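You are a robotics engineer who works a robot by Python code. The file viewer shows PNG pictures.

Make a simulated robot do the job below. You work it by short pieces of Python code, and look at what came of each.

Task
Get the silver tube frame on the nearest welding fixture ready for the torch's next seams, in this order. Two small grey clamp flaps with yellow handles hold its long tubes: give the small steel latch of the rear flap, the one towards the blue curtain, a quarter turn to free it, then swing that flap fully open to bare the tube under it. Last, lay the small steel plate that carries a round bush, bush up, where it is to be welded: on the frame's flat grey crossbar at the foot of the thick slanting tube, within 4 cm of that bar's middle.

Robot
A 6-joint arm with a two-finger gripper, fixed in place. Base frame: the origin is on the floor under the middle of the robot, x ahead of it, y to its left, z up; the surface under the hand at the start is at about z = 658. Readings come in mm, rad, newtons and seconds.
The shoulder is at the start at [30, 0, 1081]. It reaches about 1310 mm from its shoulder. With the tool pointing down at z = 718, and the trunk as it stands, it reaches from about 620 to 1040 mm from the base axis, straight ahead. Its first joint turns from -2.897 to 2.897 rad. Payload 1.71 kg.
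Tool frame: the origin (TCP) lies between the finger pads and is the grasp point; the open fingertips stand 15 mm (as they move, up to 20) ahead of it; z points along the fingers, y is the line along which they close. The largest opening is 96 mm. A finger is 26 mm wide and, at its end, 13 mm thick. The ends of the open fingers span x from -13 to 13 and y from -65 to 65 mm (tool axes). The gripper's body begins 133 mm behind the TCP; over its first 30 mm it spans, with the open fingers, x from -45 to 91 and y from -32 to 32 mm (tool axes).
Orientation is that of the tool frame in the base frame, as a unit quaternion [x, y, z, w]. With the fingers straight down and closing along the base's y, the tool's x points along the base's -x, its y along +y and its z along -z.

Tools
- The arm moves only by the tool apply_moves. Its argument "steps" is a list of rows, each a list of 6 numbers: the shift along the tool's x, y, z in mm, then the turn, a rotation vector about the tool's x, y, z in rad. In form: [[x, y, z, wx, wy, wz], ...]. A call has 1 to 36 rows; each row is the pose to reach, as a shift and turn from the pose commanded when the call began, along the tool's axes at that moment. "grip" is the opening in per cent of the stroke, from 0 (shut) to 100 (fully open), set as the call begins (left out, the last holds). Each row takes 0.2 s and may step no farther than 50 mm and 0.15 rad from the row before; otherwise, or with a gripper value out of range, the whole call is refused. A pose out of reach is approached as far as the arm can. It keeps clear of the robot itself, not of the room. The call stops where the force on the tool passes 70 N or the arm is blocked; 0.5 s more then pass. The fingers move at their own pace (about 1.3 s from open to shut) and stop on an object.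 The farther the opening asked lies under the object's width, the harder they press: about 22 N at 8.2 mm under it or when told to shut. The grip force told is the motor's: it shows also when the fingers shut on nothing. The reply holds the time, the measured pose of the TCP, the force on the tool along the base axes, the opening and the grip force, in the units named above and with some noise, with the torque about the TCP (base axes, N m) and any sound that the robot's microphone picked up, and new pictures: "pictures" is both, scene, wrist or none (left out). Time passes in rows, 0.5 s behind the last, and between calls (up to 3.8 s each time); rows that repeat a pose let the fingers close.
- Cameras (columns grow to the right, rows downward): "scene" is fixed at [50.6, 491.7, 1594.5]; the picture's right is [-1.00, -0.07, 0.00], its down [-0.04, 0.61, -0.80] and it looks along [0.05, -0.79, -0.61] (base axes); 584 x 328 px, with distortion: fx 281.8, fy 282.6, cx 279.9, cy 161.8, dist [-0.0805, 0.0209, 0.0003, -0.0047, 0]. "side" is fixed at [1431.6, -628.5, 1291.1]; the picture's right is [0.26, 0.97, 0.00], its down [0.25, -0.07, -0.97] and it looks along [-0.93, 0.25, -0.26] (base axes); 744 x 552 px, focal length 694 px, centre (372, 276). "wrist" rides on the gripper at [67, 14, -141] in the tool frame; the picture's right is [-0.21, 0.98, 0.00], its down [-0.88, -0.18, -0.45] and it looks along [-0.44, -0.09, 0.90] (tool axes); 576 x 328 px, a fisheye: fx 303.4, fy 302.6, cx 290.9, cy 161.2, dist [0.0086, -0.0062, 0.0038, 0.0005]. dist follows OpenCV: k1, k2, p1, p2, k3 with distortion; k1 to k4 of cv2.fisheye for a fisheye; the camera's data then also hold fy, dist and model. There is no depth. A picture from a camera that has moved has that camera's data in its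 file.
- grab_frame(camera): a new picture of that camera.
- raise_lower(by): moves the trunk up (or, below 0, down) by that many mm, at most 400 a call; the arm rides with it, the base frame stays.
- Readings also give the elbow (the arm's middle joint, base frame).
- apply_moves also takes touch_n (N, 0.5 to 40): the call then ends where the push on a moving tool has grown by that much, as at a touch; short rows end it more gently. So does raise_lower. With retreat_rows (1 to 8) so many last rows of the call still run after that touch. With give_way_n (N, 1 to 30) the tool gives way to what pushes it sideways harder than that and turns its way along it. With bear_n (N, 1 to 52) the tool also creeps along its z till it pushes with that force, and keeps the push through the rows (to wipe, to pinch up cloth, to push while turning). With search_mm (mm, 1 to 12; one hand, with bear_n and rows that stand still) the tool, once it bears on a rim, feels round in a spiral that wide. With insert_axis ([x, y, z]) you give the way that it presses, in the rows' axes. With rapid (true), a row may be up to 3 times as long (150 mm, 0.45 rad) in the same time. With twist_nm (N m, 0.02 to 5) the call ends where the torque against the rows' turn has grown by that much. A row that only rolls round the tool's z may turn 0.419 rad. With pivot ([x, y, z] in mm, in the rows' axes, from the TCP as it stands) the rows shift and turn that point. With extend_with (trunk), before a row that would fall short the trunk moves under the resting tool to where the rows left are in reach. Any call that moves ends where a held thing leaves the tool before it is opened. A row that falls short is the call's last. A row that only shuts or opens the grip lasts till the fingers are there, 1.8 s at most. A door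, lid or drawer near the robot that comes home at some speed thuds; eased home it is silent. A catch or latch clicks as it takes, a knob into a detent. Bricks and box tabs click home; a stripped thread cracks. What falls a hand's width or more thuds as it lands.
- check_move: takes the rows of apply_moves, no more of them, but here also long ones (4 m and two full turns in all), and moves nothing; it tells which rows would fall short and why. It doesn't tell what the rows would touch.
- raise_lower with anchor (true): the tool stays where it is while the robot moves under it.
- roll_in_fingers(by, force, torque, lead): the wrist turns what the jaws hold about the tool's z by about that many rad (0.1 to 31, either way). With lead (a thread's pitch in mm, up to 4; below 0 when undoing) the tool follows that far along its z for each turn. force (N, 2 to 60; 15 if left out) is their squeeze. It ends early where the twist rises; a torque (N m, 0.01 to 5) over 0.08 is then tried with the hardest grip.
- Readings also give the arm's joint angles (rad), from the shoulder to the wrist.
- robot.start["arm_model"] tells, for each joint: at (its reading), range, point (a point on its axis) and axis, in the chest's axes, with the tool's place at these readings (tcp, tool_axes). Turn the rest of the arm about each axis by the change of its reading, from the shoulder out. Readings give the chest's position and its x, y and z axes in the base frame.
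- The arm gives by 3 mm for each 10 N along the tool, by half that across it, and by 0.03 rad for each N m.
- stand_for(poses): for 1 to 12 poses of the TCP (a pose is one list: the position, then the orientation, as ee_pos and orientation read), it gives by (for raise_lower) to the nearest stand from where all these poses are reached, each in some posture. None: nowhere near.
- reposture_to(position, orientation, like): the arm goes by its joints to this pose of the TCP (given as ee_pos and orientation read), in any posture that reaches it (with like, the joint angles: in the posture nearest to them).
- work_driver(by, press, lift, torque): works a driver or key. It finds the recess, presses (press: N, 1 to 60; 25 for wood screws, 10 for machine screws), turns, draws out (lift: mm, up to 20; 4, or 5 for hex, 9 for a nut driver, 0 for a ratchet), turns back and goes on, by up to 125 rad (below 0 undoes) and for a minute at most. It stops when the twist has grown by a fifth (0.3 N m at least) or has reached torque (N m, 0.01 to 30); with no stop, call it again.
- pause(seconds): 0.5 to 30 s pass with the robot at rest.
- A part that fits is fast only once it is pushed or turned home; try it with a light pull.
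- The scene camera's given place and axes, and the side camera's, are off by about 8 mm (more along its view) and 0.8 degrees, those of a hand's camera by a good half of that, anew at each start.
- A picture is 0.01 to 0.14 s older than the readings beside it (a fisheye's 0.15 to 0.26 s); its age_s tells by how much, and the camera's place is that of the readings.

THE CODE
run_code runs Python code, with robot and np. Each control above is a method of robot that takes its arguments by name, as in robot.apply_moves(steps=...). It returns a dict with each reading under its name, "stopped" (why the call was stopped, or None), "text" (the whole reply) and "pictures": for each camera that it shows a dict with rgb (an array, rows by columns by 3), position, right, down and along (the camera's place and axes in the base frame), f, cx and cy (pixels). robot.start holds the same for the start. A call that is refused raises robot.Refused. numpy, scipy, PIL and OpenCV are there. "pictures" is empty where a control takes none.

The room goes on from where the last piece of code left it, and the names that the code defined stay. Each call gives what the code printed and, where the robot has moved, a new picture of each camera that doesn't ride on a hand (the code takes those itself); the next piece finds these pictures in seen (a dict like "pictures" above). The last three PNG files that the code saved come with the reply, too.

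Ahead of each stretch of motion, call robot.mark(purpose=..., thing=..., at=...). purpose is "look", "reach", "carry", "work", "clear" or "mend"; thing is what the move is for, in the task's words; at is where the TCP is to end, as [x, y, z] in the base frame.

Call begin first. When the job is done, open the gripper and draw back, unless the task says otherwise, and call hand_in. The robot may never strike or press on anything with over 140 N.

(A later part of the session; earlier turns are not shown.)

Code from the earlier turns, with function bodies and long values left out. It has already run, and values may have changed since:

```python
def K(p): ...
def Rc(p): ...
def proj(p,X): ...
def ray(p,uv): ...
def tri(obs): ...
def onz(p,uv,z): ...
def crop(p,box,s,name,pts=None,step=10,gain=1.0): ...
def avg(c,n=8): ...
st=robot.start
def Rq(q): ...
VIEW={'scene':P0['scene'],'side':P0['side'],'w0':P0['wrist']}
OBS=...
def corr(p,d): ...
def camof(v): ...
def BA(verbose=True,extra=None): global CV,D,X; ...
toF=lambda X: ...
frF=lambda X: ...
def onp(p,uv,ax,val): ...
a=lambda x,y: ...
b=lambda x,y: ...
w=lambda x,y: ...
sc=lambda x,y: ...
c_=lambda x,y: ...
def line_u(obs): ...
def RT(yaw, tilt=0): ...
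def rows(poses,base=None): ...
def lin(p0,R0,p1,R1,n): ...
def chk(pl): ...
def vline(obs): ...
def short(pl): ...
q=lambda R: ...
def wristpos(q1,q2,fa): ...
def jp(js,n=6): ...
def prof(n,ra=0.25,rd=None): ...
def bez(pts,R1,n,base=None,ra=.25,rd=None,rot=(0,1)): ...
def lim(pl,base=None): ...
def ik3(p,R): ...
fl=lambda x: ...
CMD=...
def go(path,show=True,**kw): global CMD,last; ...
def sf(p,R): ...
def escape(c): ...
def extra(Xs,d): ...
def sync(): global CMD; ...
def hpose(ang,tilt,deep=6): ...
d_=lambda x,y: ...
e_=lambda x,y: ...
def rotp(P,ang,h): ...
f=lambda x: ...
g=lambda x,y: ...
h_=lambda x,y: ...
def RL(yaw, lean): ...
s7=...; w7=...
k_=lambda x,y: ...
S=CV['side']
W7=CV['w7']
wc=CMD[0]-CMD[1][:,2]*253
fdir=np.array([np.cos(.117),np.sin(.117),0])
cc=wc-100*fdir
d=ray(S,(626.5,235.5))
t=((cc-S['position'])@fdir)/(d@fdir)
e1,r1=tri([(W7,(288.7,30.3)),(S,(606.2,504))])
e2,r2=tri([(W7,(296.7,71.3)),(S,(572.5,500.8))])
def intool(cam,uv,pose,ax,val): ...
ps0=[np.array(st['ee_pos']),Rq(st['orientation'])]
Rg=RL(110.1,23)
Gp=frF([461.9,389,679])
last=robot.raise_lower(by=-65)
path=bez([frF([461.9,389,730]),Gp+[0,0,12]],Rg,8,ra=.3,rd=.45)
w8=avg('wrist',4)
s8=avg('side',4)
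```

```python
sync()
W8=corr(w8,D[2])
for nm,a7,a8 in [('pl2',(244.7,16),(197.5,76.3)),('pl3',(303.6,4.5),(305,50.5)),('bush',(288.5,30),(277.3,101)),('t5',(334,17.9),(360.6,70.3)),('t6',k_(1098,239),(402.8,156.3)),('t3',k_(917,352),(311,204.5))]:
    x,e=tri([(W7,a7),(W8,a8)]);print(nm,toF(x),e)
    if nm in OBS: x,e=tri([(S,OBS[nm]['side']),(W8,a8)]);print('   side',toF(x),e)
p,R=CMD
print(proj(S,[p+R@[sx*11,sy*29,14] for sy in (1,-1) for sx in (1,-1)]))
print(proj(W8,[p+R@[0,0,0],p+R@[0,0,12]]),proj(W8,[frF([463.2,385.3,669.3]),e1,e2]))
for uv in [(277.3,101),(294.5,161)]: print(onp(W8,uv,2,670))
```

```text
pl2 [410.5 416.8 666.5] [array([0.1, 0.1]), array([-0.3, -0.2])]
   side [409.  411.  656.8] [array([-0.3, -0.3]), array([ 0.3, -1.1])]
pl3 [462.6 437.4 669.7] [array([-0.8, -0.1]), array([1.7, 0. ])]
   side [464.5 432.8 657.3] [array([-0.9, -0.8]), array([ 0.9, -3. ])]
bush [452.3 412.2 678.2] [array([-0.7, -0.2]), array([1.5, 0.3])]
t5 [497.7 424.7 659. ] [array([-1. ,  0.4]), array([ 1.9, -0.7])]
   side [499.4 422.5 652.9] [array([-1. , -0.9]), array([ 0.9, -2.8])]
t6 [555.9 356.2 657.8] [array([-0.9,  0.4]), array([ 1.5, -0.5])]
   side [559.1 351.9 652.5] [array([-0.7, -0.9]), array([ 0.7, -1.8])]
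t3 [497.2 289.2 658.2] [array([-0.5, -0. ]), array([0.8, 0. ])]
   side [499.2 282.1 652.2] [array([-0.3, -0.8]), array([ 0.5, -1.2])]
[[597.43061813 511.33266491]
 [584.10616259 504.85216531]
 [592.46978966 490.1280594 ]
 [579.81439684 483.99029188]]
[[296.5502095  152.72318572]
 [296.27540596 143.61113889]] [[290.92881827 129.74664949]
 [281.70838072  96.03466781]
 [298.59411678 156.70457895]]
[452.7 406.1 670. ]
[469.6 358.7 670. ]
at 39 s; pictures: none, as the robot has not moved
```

```python
path=[(frF(x),Rg) for x in [[462,388.3,689],[460.5,387,686],[459.7,386.3,683],[459.7,386.3,681],[459.7,386.3,679],[459.7,386.3,677],[459.7,386.3,675],[459.7,386.3,673]]]
r=go(path,touch_n=3.5)
sync()
r=go([(CMD[0]+[0,0,1.5],CMD[1])]*5,grip=0)
w9=avg('wrist',4);s9=avg('side',4)
crop(w9,(170,30,420,250),5,'a.png',gain=1.3);crop(s9,(540,450,650,540),10,'b.png',gain=1.3)
```

```text
time: 41.4
ee_pos: [596.6, -50.6, 675.7]
orientation: [0.827, 0.527, -0.164, 0.106]
wrist_force: [-0.5, 0.4, 0.2]
moment: [-0.05, -0.01, 0.03]
opening: 44.1
finger_force: 0.0
joint angles: [-0.063, 0.81, 0.0, 2.85, -0.351, 1.738, 2.042]
elbow: [389.9, 21.2, 1358.8]
joints allow a turn about the tool's z of: [0.873, -4.887]
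trunk travel left (down, up): [-183.0, 207.0]
chest position: [16.3, 1.2, 1015.4]
chest axes: [[0.9999, 0.0, -0.0158], [0.0, 1.0, 0.0], [0.0158, 0.0, 0.9999]]
stopped in row 8: the force on the tool changed by as much as was asked; the commanded pose now lies on the row's line, as far along as the tool got
F [457.6 386.1 675.7] aim [459.7 386.3 673. ] rot err [ 0.009  0.001 -0.001] force F [-0.6 -0.1  0.2]
time: 42.4
ee_pos: [597.0, -50.7, 676.9]
orientation: [0.827, 0.528, -0.165, 0.106]
wrist_force: [0.1, 0.2, 0.2]
mean force: [0.2, 0.48, 0.09]
moment: [0.01, 0.04, 0.0]
opening: 23.8
finger_force: 21.8
joint angles: [-0.063, 0.808, 0.0, 2.847, -0.351, 1.742, 2.042]
elbow: [390.3, 23.3, 1359.9]
joints allow a turn about the tool's z of: [0.873, -5.061]
trunk travel left (down, up): [-183.0, 207.0]
chest position: [16.3, 1.3, 1015.5]
chest axes: [[0.9999, 0.0, -0.0158], [0.0, 1.0, -0.0001], [0.0158, 0.0001, 0.9999]]
F [458.  386.3 676.9] aim [457.6 386.1 677.2] rot err [-0.002  0.001  0.001] force F [-0.1  0.2  0.2]
at 42 s; pictures: scene, side, a.png, b.png
```

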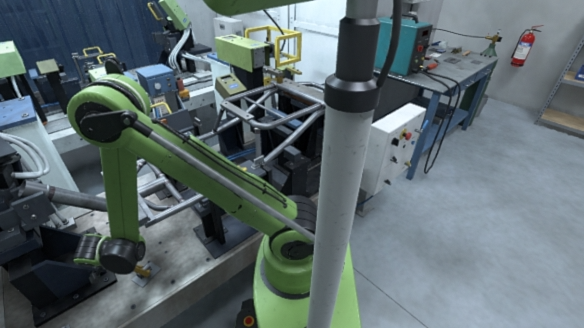

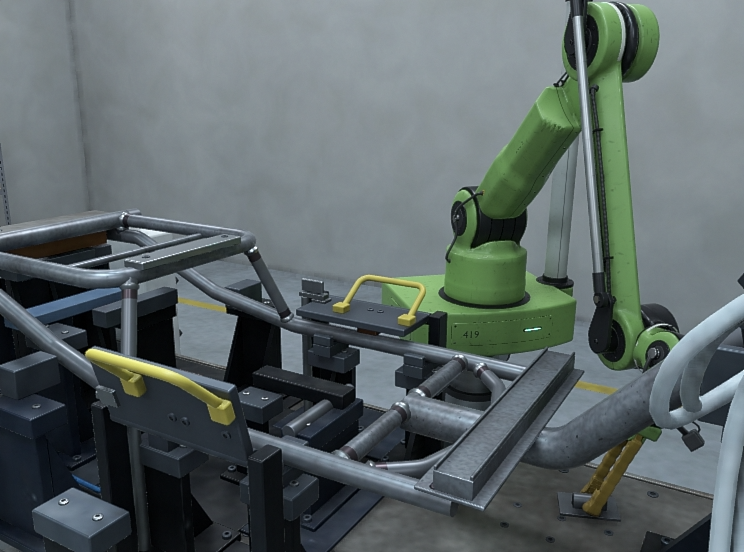

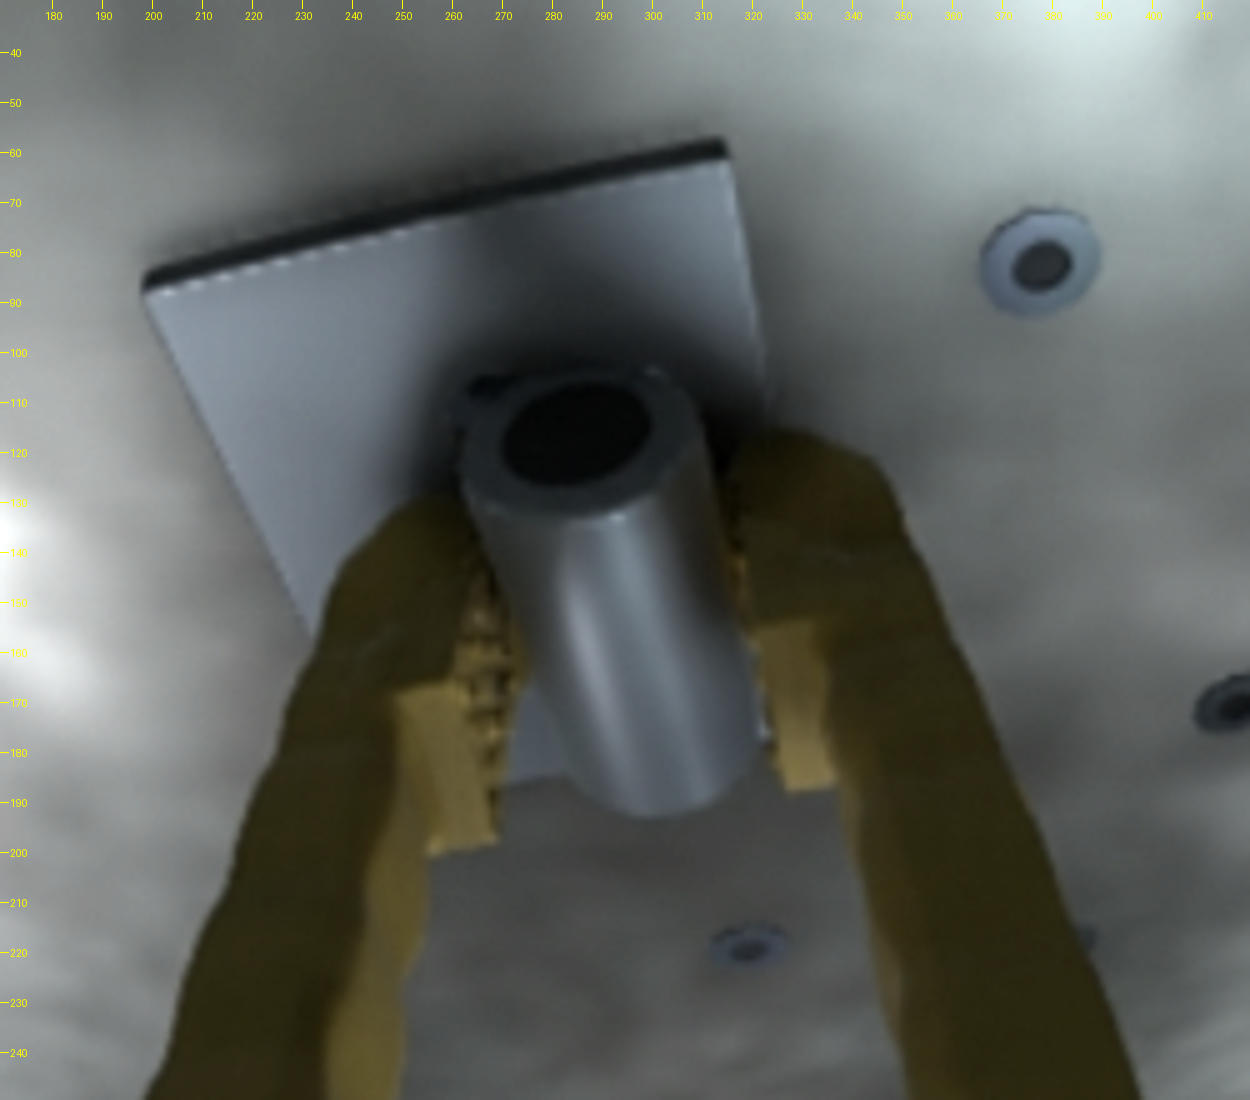

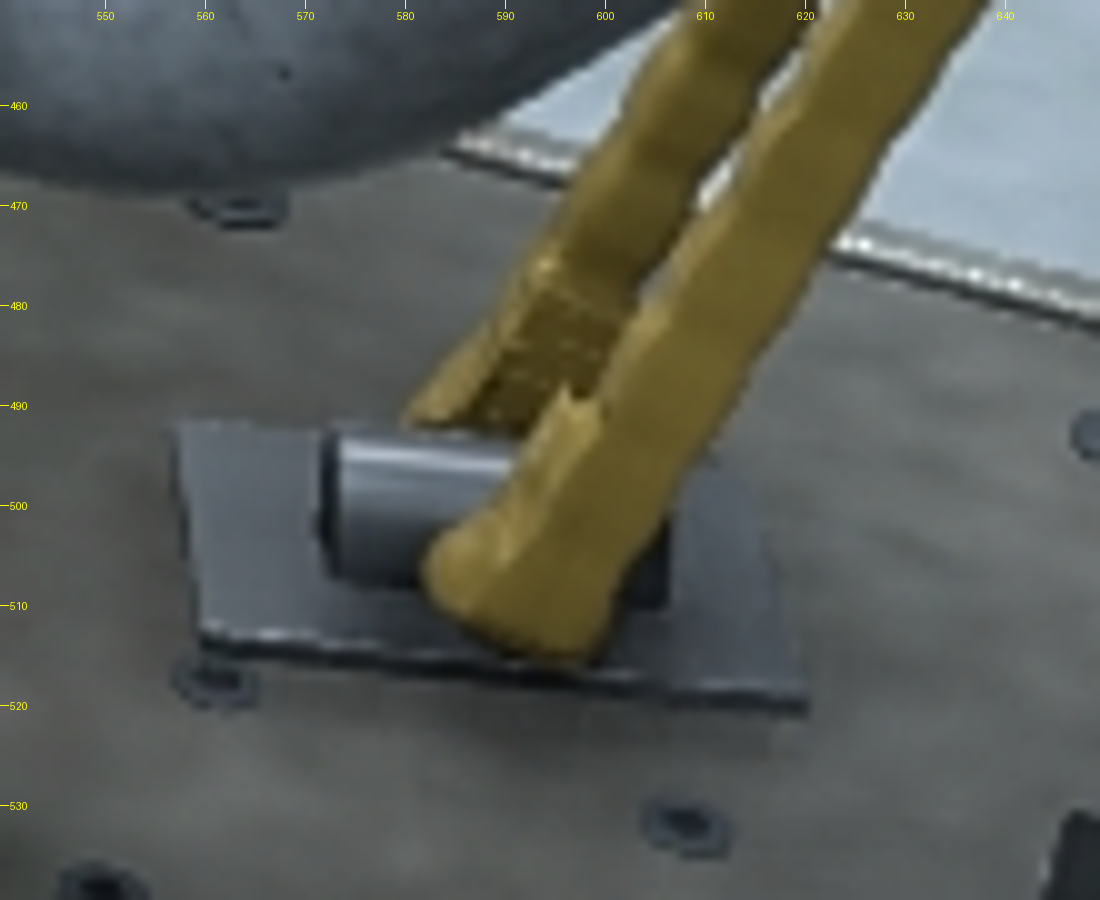

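```python
sync()
p0,R0=CMD[0].copy(),CMD[1].copy()
plate_t=[R0.T@(frF(toF(X[n])+[-3,-3,0])-p0) for n in ['pl1','pl2','pl3','pl4']]
edge=np.array([plate_t[i]+(plate_t[(i+1)%4]-plate_t[i])*t for i in range(4) for t in np.linspace(0,1,8)])
Rpl=RL(180,23);Pp=frF([657,324.5,933.5])
path=bez([p0+[0,0,90],frF([420,490,830]),frF([400,480,1020]),frF([480,400,1110]),frF([657,324.5,1060]),Pp+[0,0,16]],Rpl,20,rot=(.3,.9),ra=.25,rd=.25)
def dbox(P,lo,hi): return np.linalg.norm(np.maximum(0,np.maximum(np.array(lo)-P,P-np.array(hi))),axis=1).min().round(0)
cl=[]
for p,R in path:
    E=toF(p+edge@R.T);cl.append(min(dbox(E,[455,275,876],[866,357,882]),dbox(E,[455,293,876],[866,337,910])));print(toF(p),cl[-1])
print(lim(path),short(path+[(Pp-[0,0,8],Rpl)]))
if min(cl)>=15 and short(path)=='ok' and lim(path)[0]<=50 and lim(path)[1]<=.15:
    robot.mark(purpose='carry',thing='small steel plate with the round bush',at=fl(Pp.round()))
    r=go(path)
    w10=avg('wrist',4);s10=avg('side',4)
    crop(w10,(0,0,576,328),3,'a.png',step=20);crop(s10,(400,320,620,520),6,'b.png',gain=1.3)
```

```text
[457.9 386.5 682.7] 214.0
[457.  388.8 699.4] 197.0
[454.2 396.1 724.4] 172.0
[449.4 407.8 754.9] 142.0
[444.1 420.8 788.8] 109.0
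[439.9 432.  824.1] 78.0
[438.1 439.8 860.5] 50.0
[439.7 443.6 897.5] 34.0
[445.7 442.7 934.2] 41.0
[457.4 436.6 969. ] 54.0
[475.4 425.6 999.5] 74.0
[ 499.8  410.2 1023. ] 94.0
[ 529.   392.3 1037.1] 107.0
[ 561.   373.7 1041. ] 111.0
[ 593.   356.  1034.5] 104.0
[ 622.   341.  1018.2] 87.0
[643.2 330.8 995.2] 64.0
[653.9 325.9 971.8] 41.0
[656.8 324.6 955.3] 24.0
[657.  324.5 949.5] 19.0
(37.3, 0.124) ok
time: 46.9
ee_pos: [693.7, -235.4, 950.6]
orientation: [0.375, 0.905, -0.076, 0.184]
wrist_force: [0.4, 0.2, -2.7]
moment: [0.03, 0.02, -0.03]
opening: 23.8
finger_force: 21.6
joint angles: [0.279, 0.305, 0.0, 2.281, -0.201, 1.206, 0.546]
elbow: [173.1, -38.6, 1492.9]
joints allow a turn about the tool's z of: [2.443, -3.491]
trunk travel left (down, up): [-183.0, 207.0]
chest position: [16.3, 1.2, 1015.5]
chest axes: [[0.9999, 0.0, -0.0157], [0.0, 1.0, 0.0], [0.0157, 0.0, 0.9999]]
F [657.  324.1 950.6] aim [657.  324.5 949.5] rot err [ 0.  0. -0.] force F [ 0.1  0.4 -2.7]
at 47 s; pictures: scene, side, a.png, b.png
```

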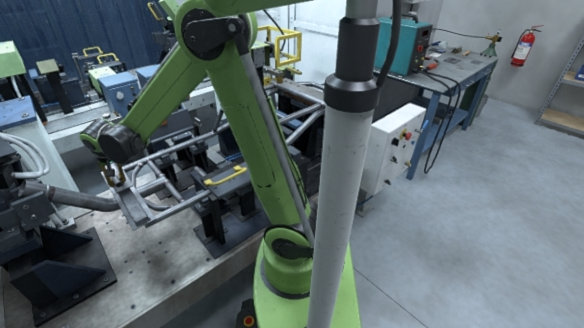

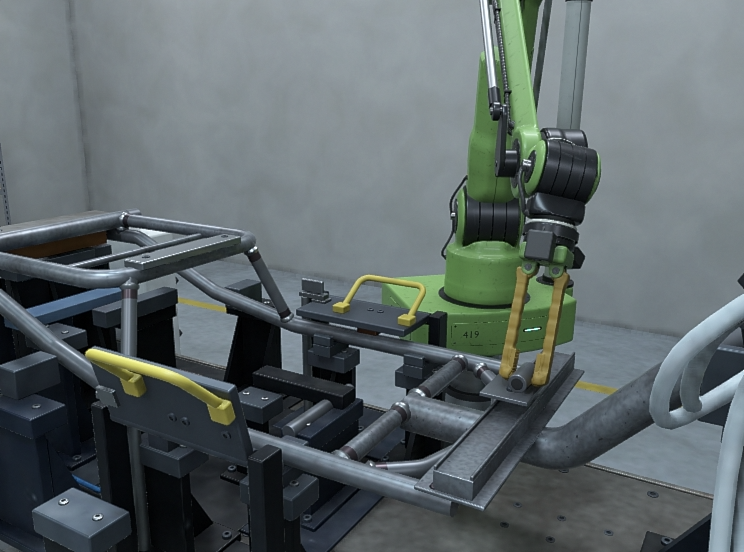

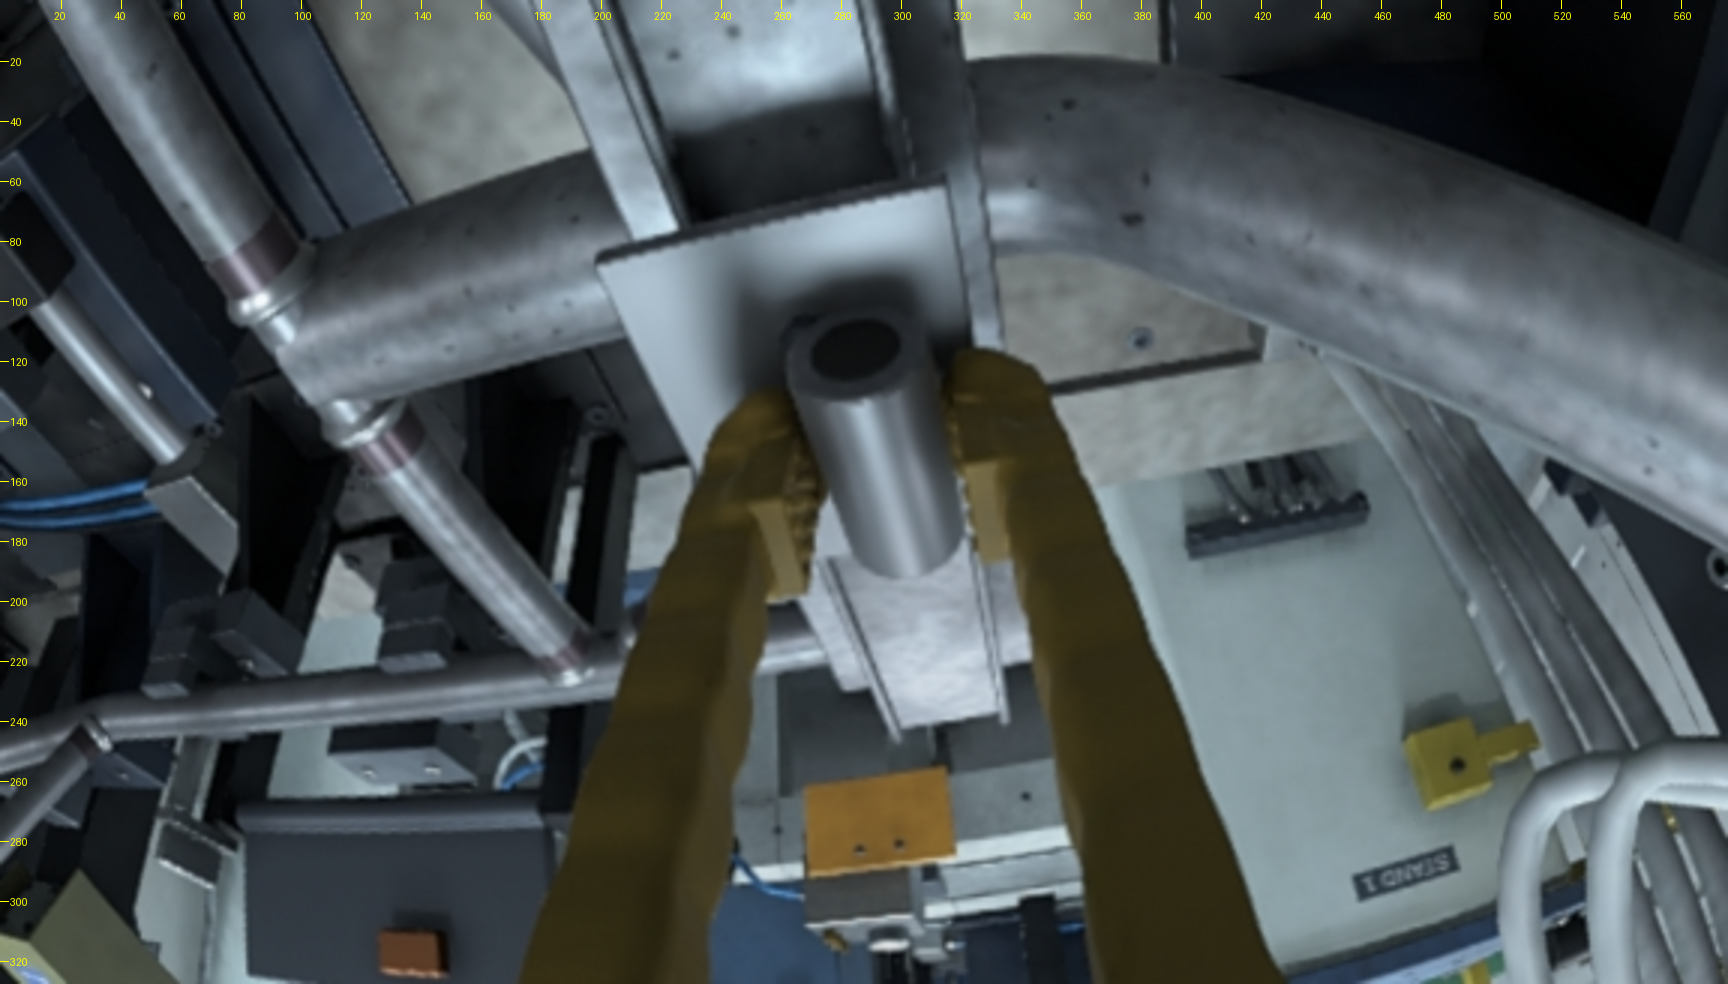

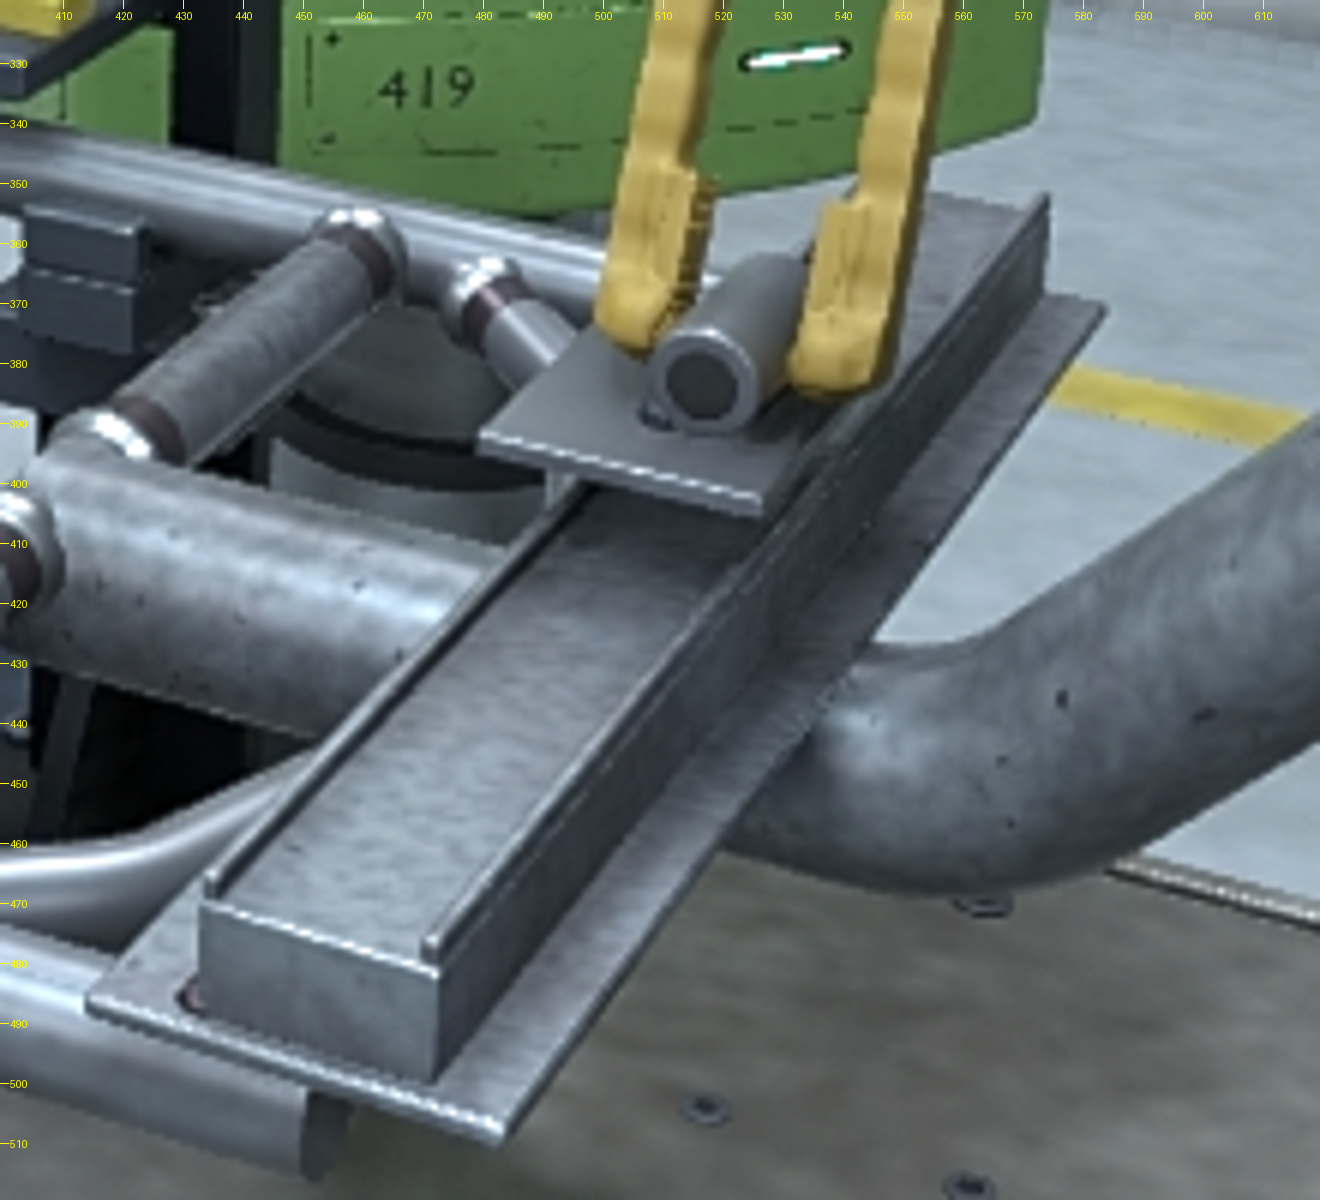

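```python
W10=corr(w10,D[2])
for uv in [k_(612,10),k_(678,190),k_(868,10),k_(903,160),k_(898,742),k_(1006,722)]: print('lip',onp(W10,uv,2,909))
for uv in [(198,88),(315.2,61.3)]: print('plate',onp(W10,uv,2,930.5))
m_=lambda x,y:(400+x/6-.5,320+y/6-.5)
for uv in [m_(479,434),m_(762,497)]: print('plate side',onp(S,uv,2,930.5))
for uv in [g(210,817),g(431,881),g(884,104),g(1047,134)]: print('lip side',onp(S,uv,2,908.5))
```

```text
lip [583.8 298.5 909. ]
lip [621.  298.2 909. ]
lip [595.2 339.1 909. ]
lip [625.4 339.6 909. ]
lip [867.2 296.5 909. ]
lip [865.3 339.1 909. ]
plate [619.4 285.9 930.5]
plate [619.4 345.5 930.5]
plate side [710.6 287.5 930.5]
plate side [709.3 346.5 930.5]
lip side [861.  297.7 908.5]
lip side [860.5 338.8 908.5]
lip side [458.9 299.7 908.5]
lip side [458.2 340.9 908.5]
at 47 s; pictures: none, as the robot has not moved
```

```python
path=[(frF(x),Rpl) for x in [[656,325,947],[654.5,326,943.5],[653.5,326.5,940],[653.5,326.5,937]]+[[653.5,326.5,z] for z in np.arange(935,922,-1.5)]]
robot.mark(purpose='carry',thing='small steel plate with the round bush',at=fl(frF([653.5,326.5,932]).round()))
r=go(path,touch_n=4)
w11=avg('wrist',4);s11=avg('side',4)
crop(w11,(150,0,420,250),4,'a.png',step=20);crop(s11,(450,340,590,450),9,'b.png',gain=1.3)
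```

```text
time: 49.0
ee_pos: [692.9, -230.6, 935.4]
orientation: [0.375, 0.905, -0.076, 0.184]
wrist_force: [-0.6, 0.0, -1.9]
moment: [-0.01, 0.01, 0.0]
opening: 23.8
finger_force: 21.9
joint angles: [0.271, 0.323, 0.0, 2.318, -0.204, 1.208, 0.555]
elbow: [180.8, -44.9, 1488.7]
joints allow a turn about the tool's z of: [2.443, -3.491]
trunk travel left (down, up): [-183.0, 207.0]
chest position: [16.3, 1.2, 1015.4]
chest axes: [[0.9999, 0.0, -0.0158], [0.0, 1.0, 0.0], [0.0158, 0.0, 0.9999]]
stopped in row 8: the force on the tool changed by as much as was asked; the commanded pose now lies on the row's line, as far along as the tool got
F [653.  326.9 935.4] aim [653.5 326.5 923. ] rot err [ 0.  0. -0.] force F [-0.4 -0.4 -1.9]
at 49 s; pictures: scene, side, a.png, b.png
```

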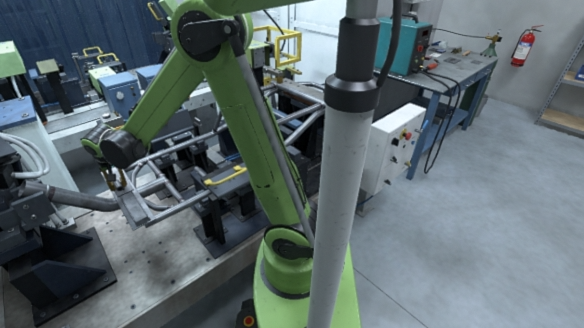

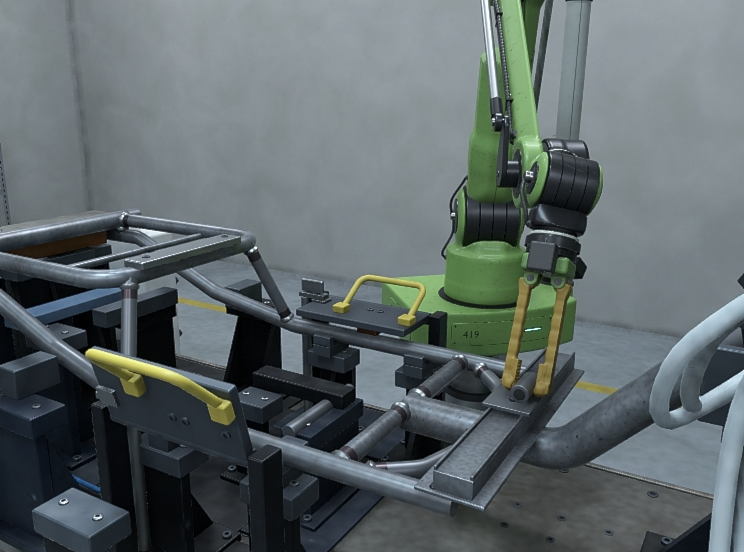

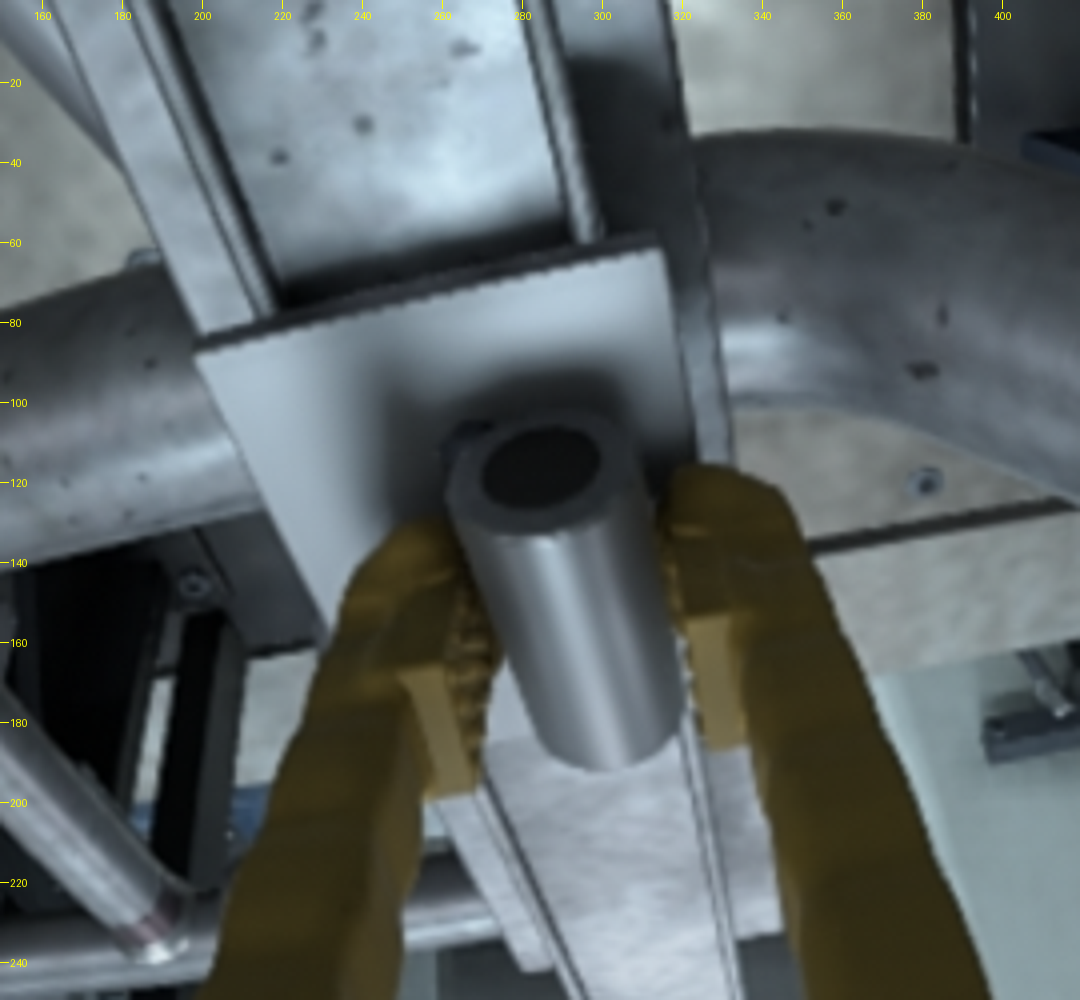

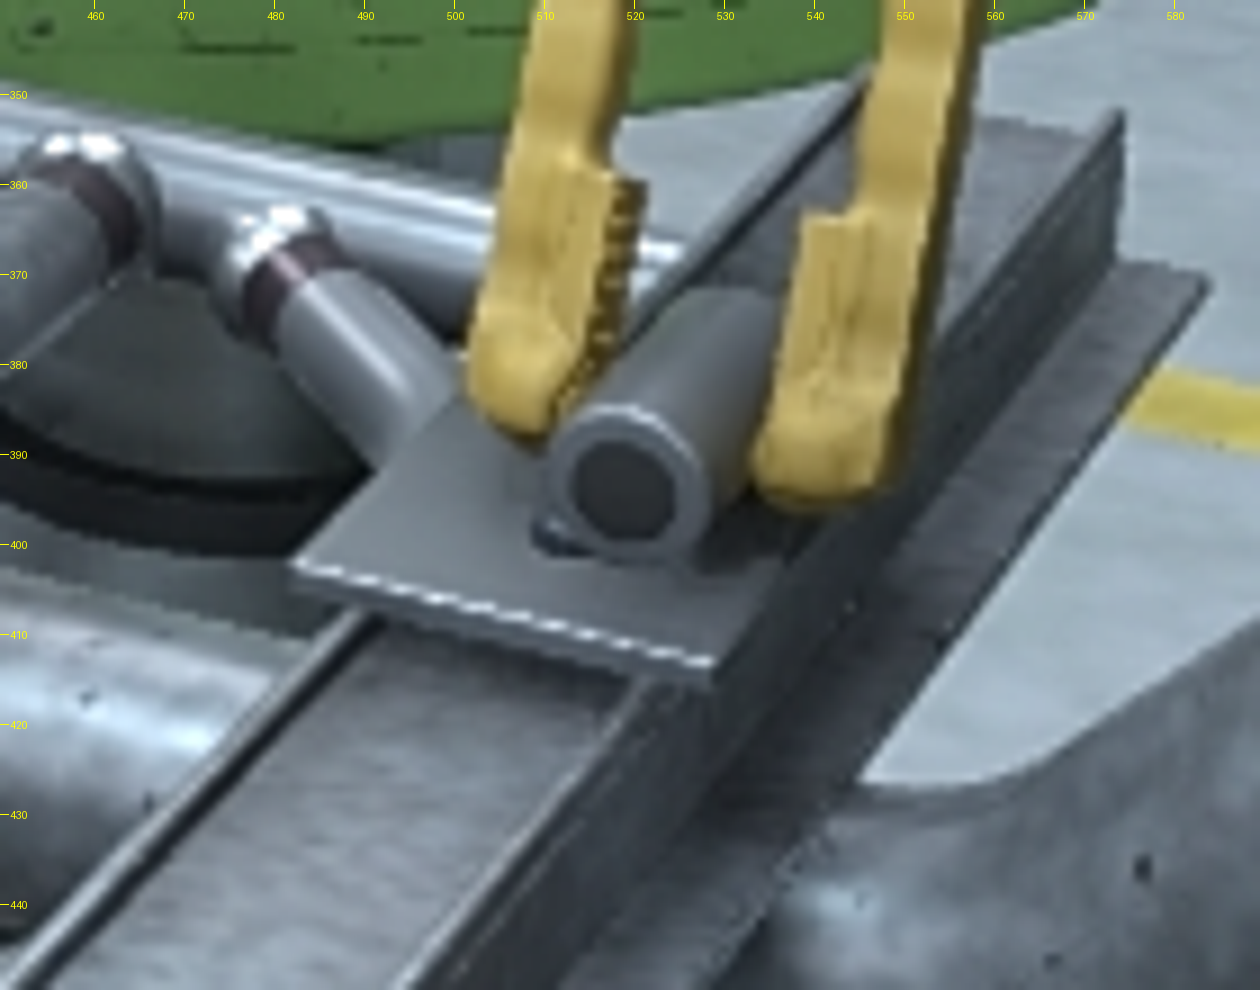

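```python
sync()
p0,R0=CMD[0]-[0,0,.7],CMD[1].copy()
E=p0+frF([-25,-25,170])
path=[(p0,R0)]*3+bez([p0+frF([-15,0,80]),E],R0,8,base=[p0,R0],ra=.4,rd=.4)
print(lim(path),short(path))
robot.mark(purpose='clear',thing='small steel plate with the round bush',at=fl(E.round()))
r=go(path,grip=75)
w12=avg('wrist',4);s12=avg('side',6)
crop(w12,(0,0,576,328),3,'a.png',step=20);crop(s12,(450,340,590,450),9,'b.png',gain=1.3);crop(s12,(20,280,300,500),4,'c.png')
```

```text
(30.7, 0.0) ok
time: 52.9
ee_pos: [658.1, -229.5, 1103.3]
orientation: [0.375, 0.905, -0.077, 0.184]
wrist_force: [0.2, -0.1, -0.2]
moment: [0.0, 0.04, 0.05]
opening: 72.5
finger_force: 0.0
joint angles: [0.286, 0.065, 0.0, 1.95, -0.199, 1.206, 0.538]
elbow: [61.7, -7.2, 1514.0]
joints allow a turn about the tool's z of: [2.443, -3.491]
trunk travel left (down, up): [-183.0, 207.0]
chest position: [16.3, 1.2, 1015.4]
chest axes: [[0.9999, 0.0, -0.0157], [0.0, 1.0, 0.0], [0.0157, 0.0, 0.9999]]
F [ 627.6  303.1 1103.3] aim [ 628.   301.9 1104.7] rot err [-0.002 -0.001 -0.   ] force F [ 0.2  0.1 -0.2]
at 53 s; pictures: scene, side, a.png, b.png, c.png
```

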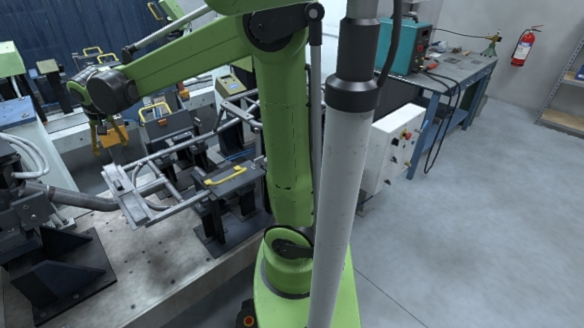

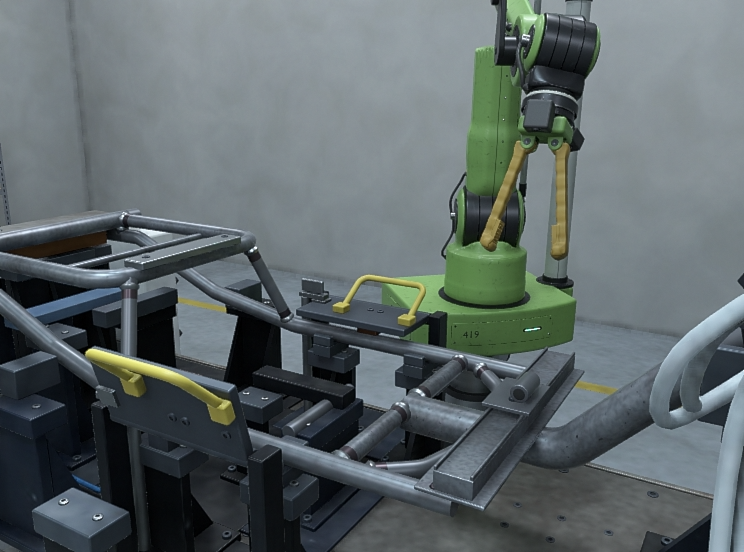

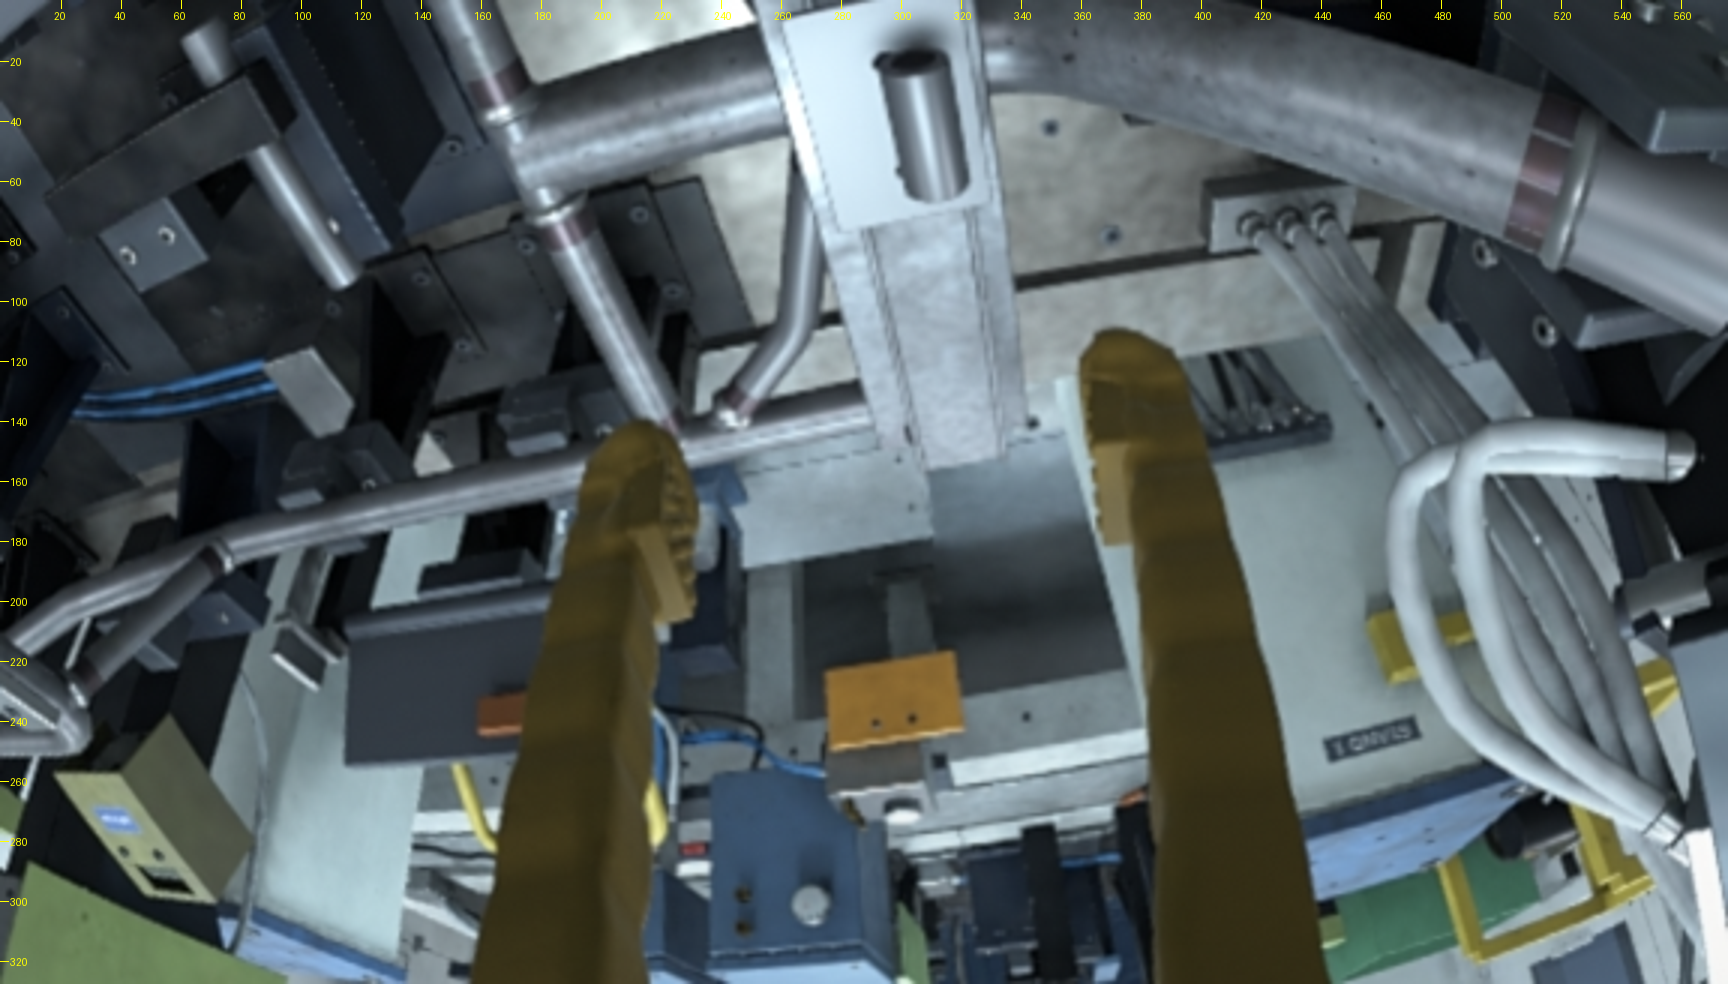

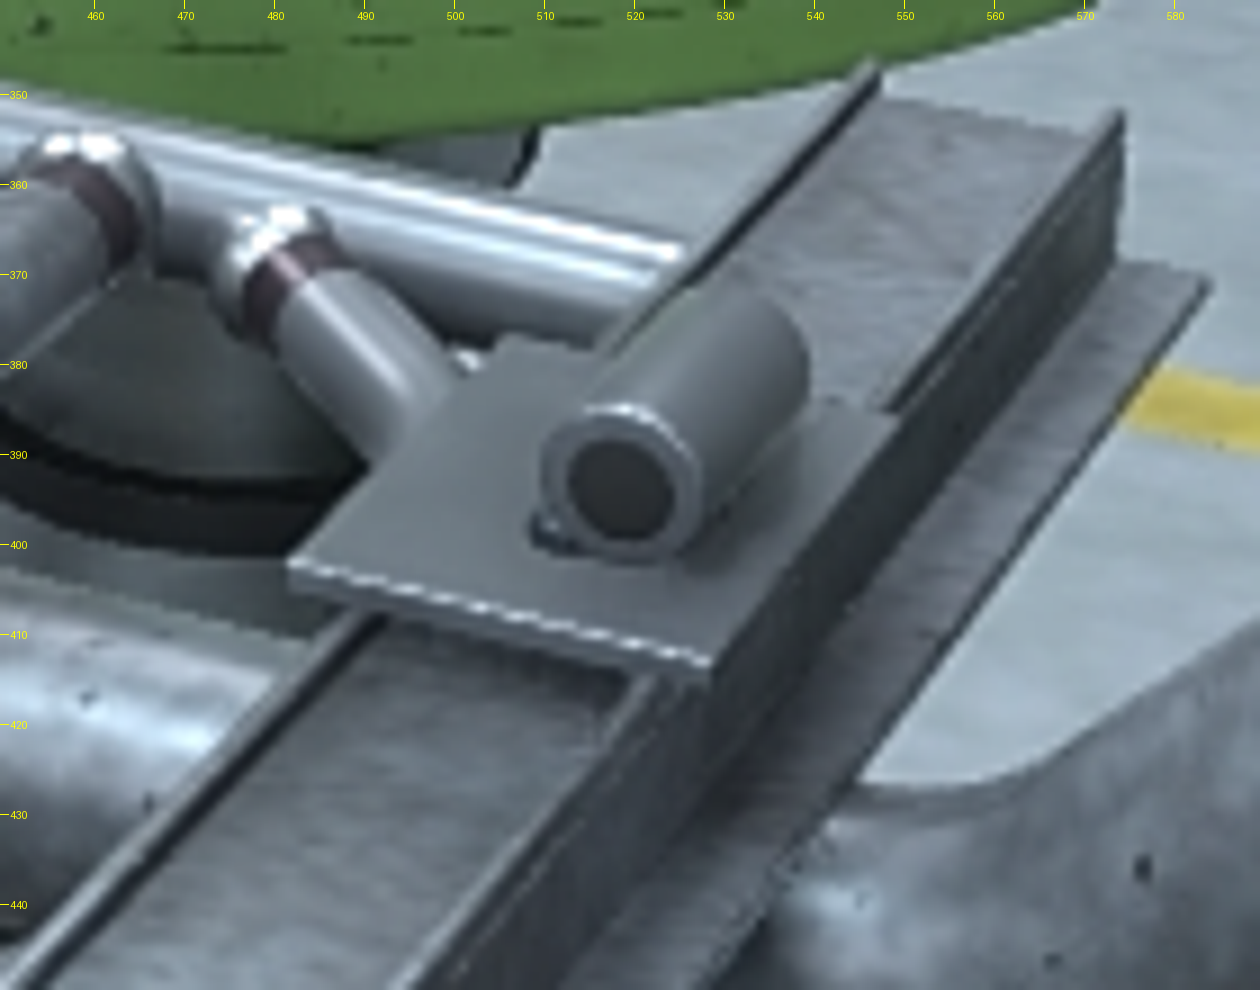

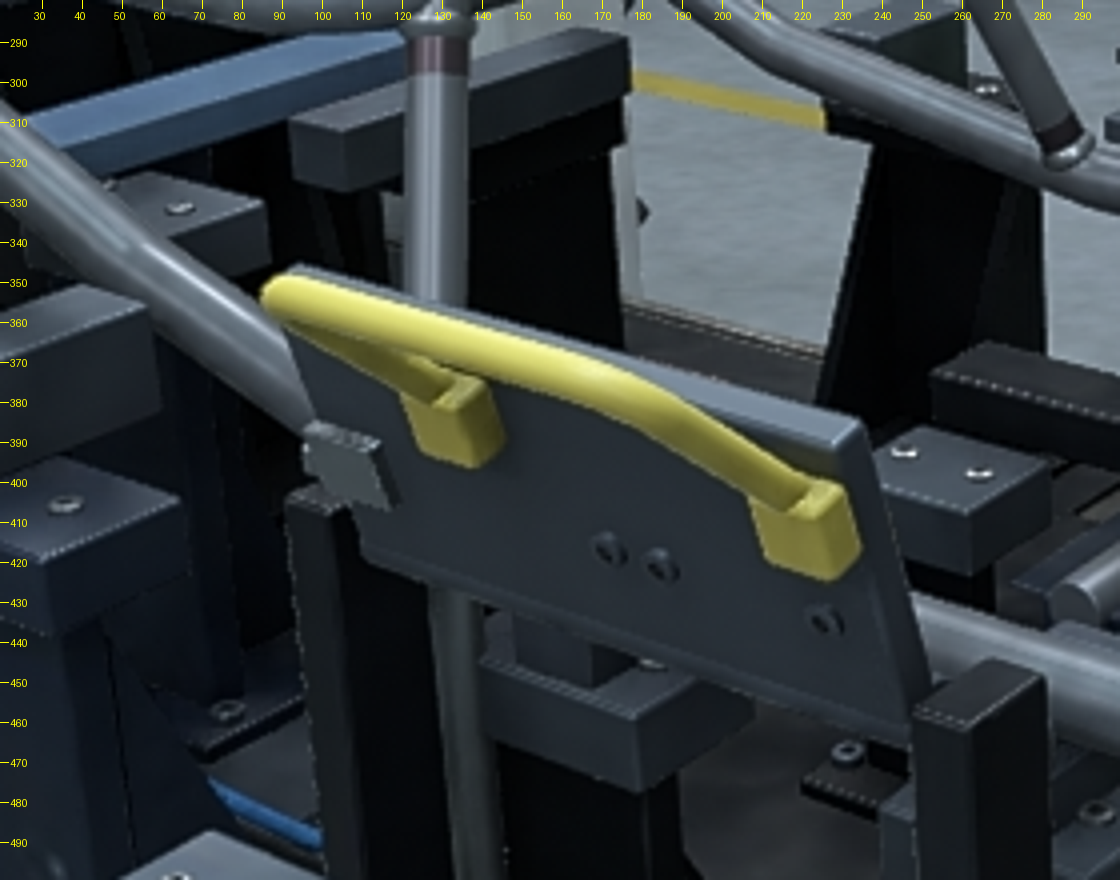

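```python
n_=lambda x,y:(450+x/9-.5,340+y/9-.5)
pc=np.mean([onp(S,uv,2,912.5) for uv in [n_(290,565),n_(712,662),n_(893,417),n_(503,335)]],0)
bc=np.mean([onp(S,uv,2,908.5) for uv in [g(210,817),g(431,881),g(884,104),g(1047,134)]],0)
print(pc,bc,np.linalg.norm((pc-bc)[:2]))
l_=lambda x,y:(80+x/5-.5,280+y/5-.5)
d=onp(S,l_(120,466),2,941)-onp(S,l_(256,408),2,941);print('latch turned',90-np.degrees(np.arctan2(d[1],d[0])))
```

```text
[654.625 316.725 912.5  ] [659.65  319.275 908.5  ] 5.63499112687851
latch turned 88.95837332399005
at 53 s; pictures: none, as the robot has not moved
```

Request:
hand_in()

```text
Handed in.
```

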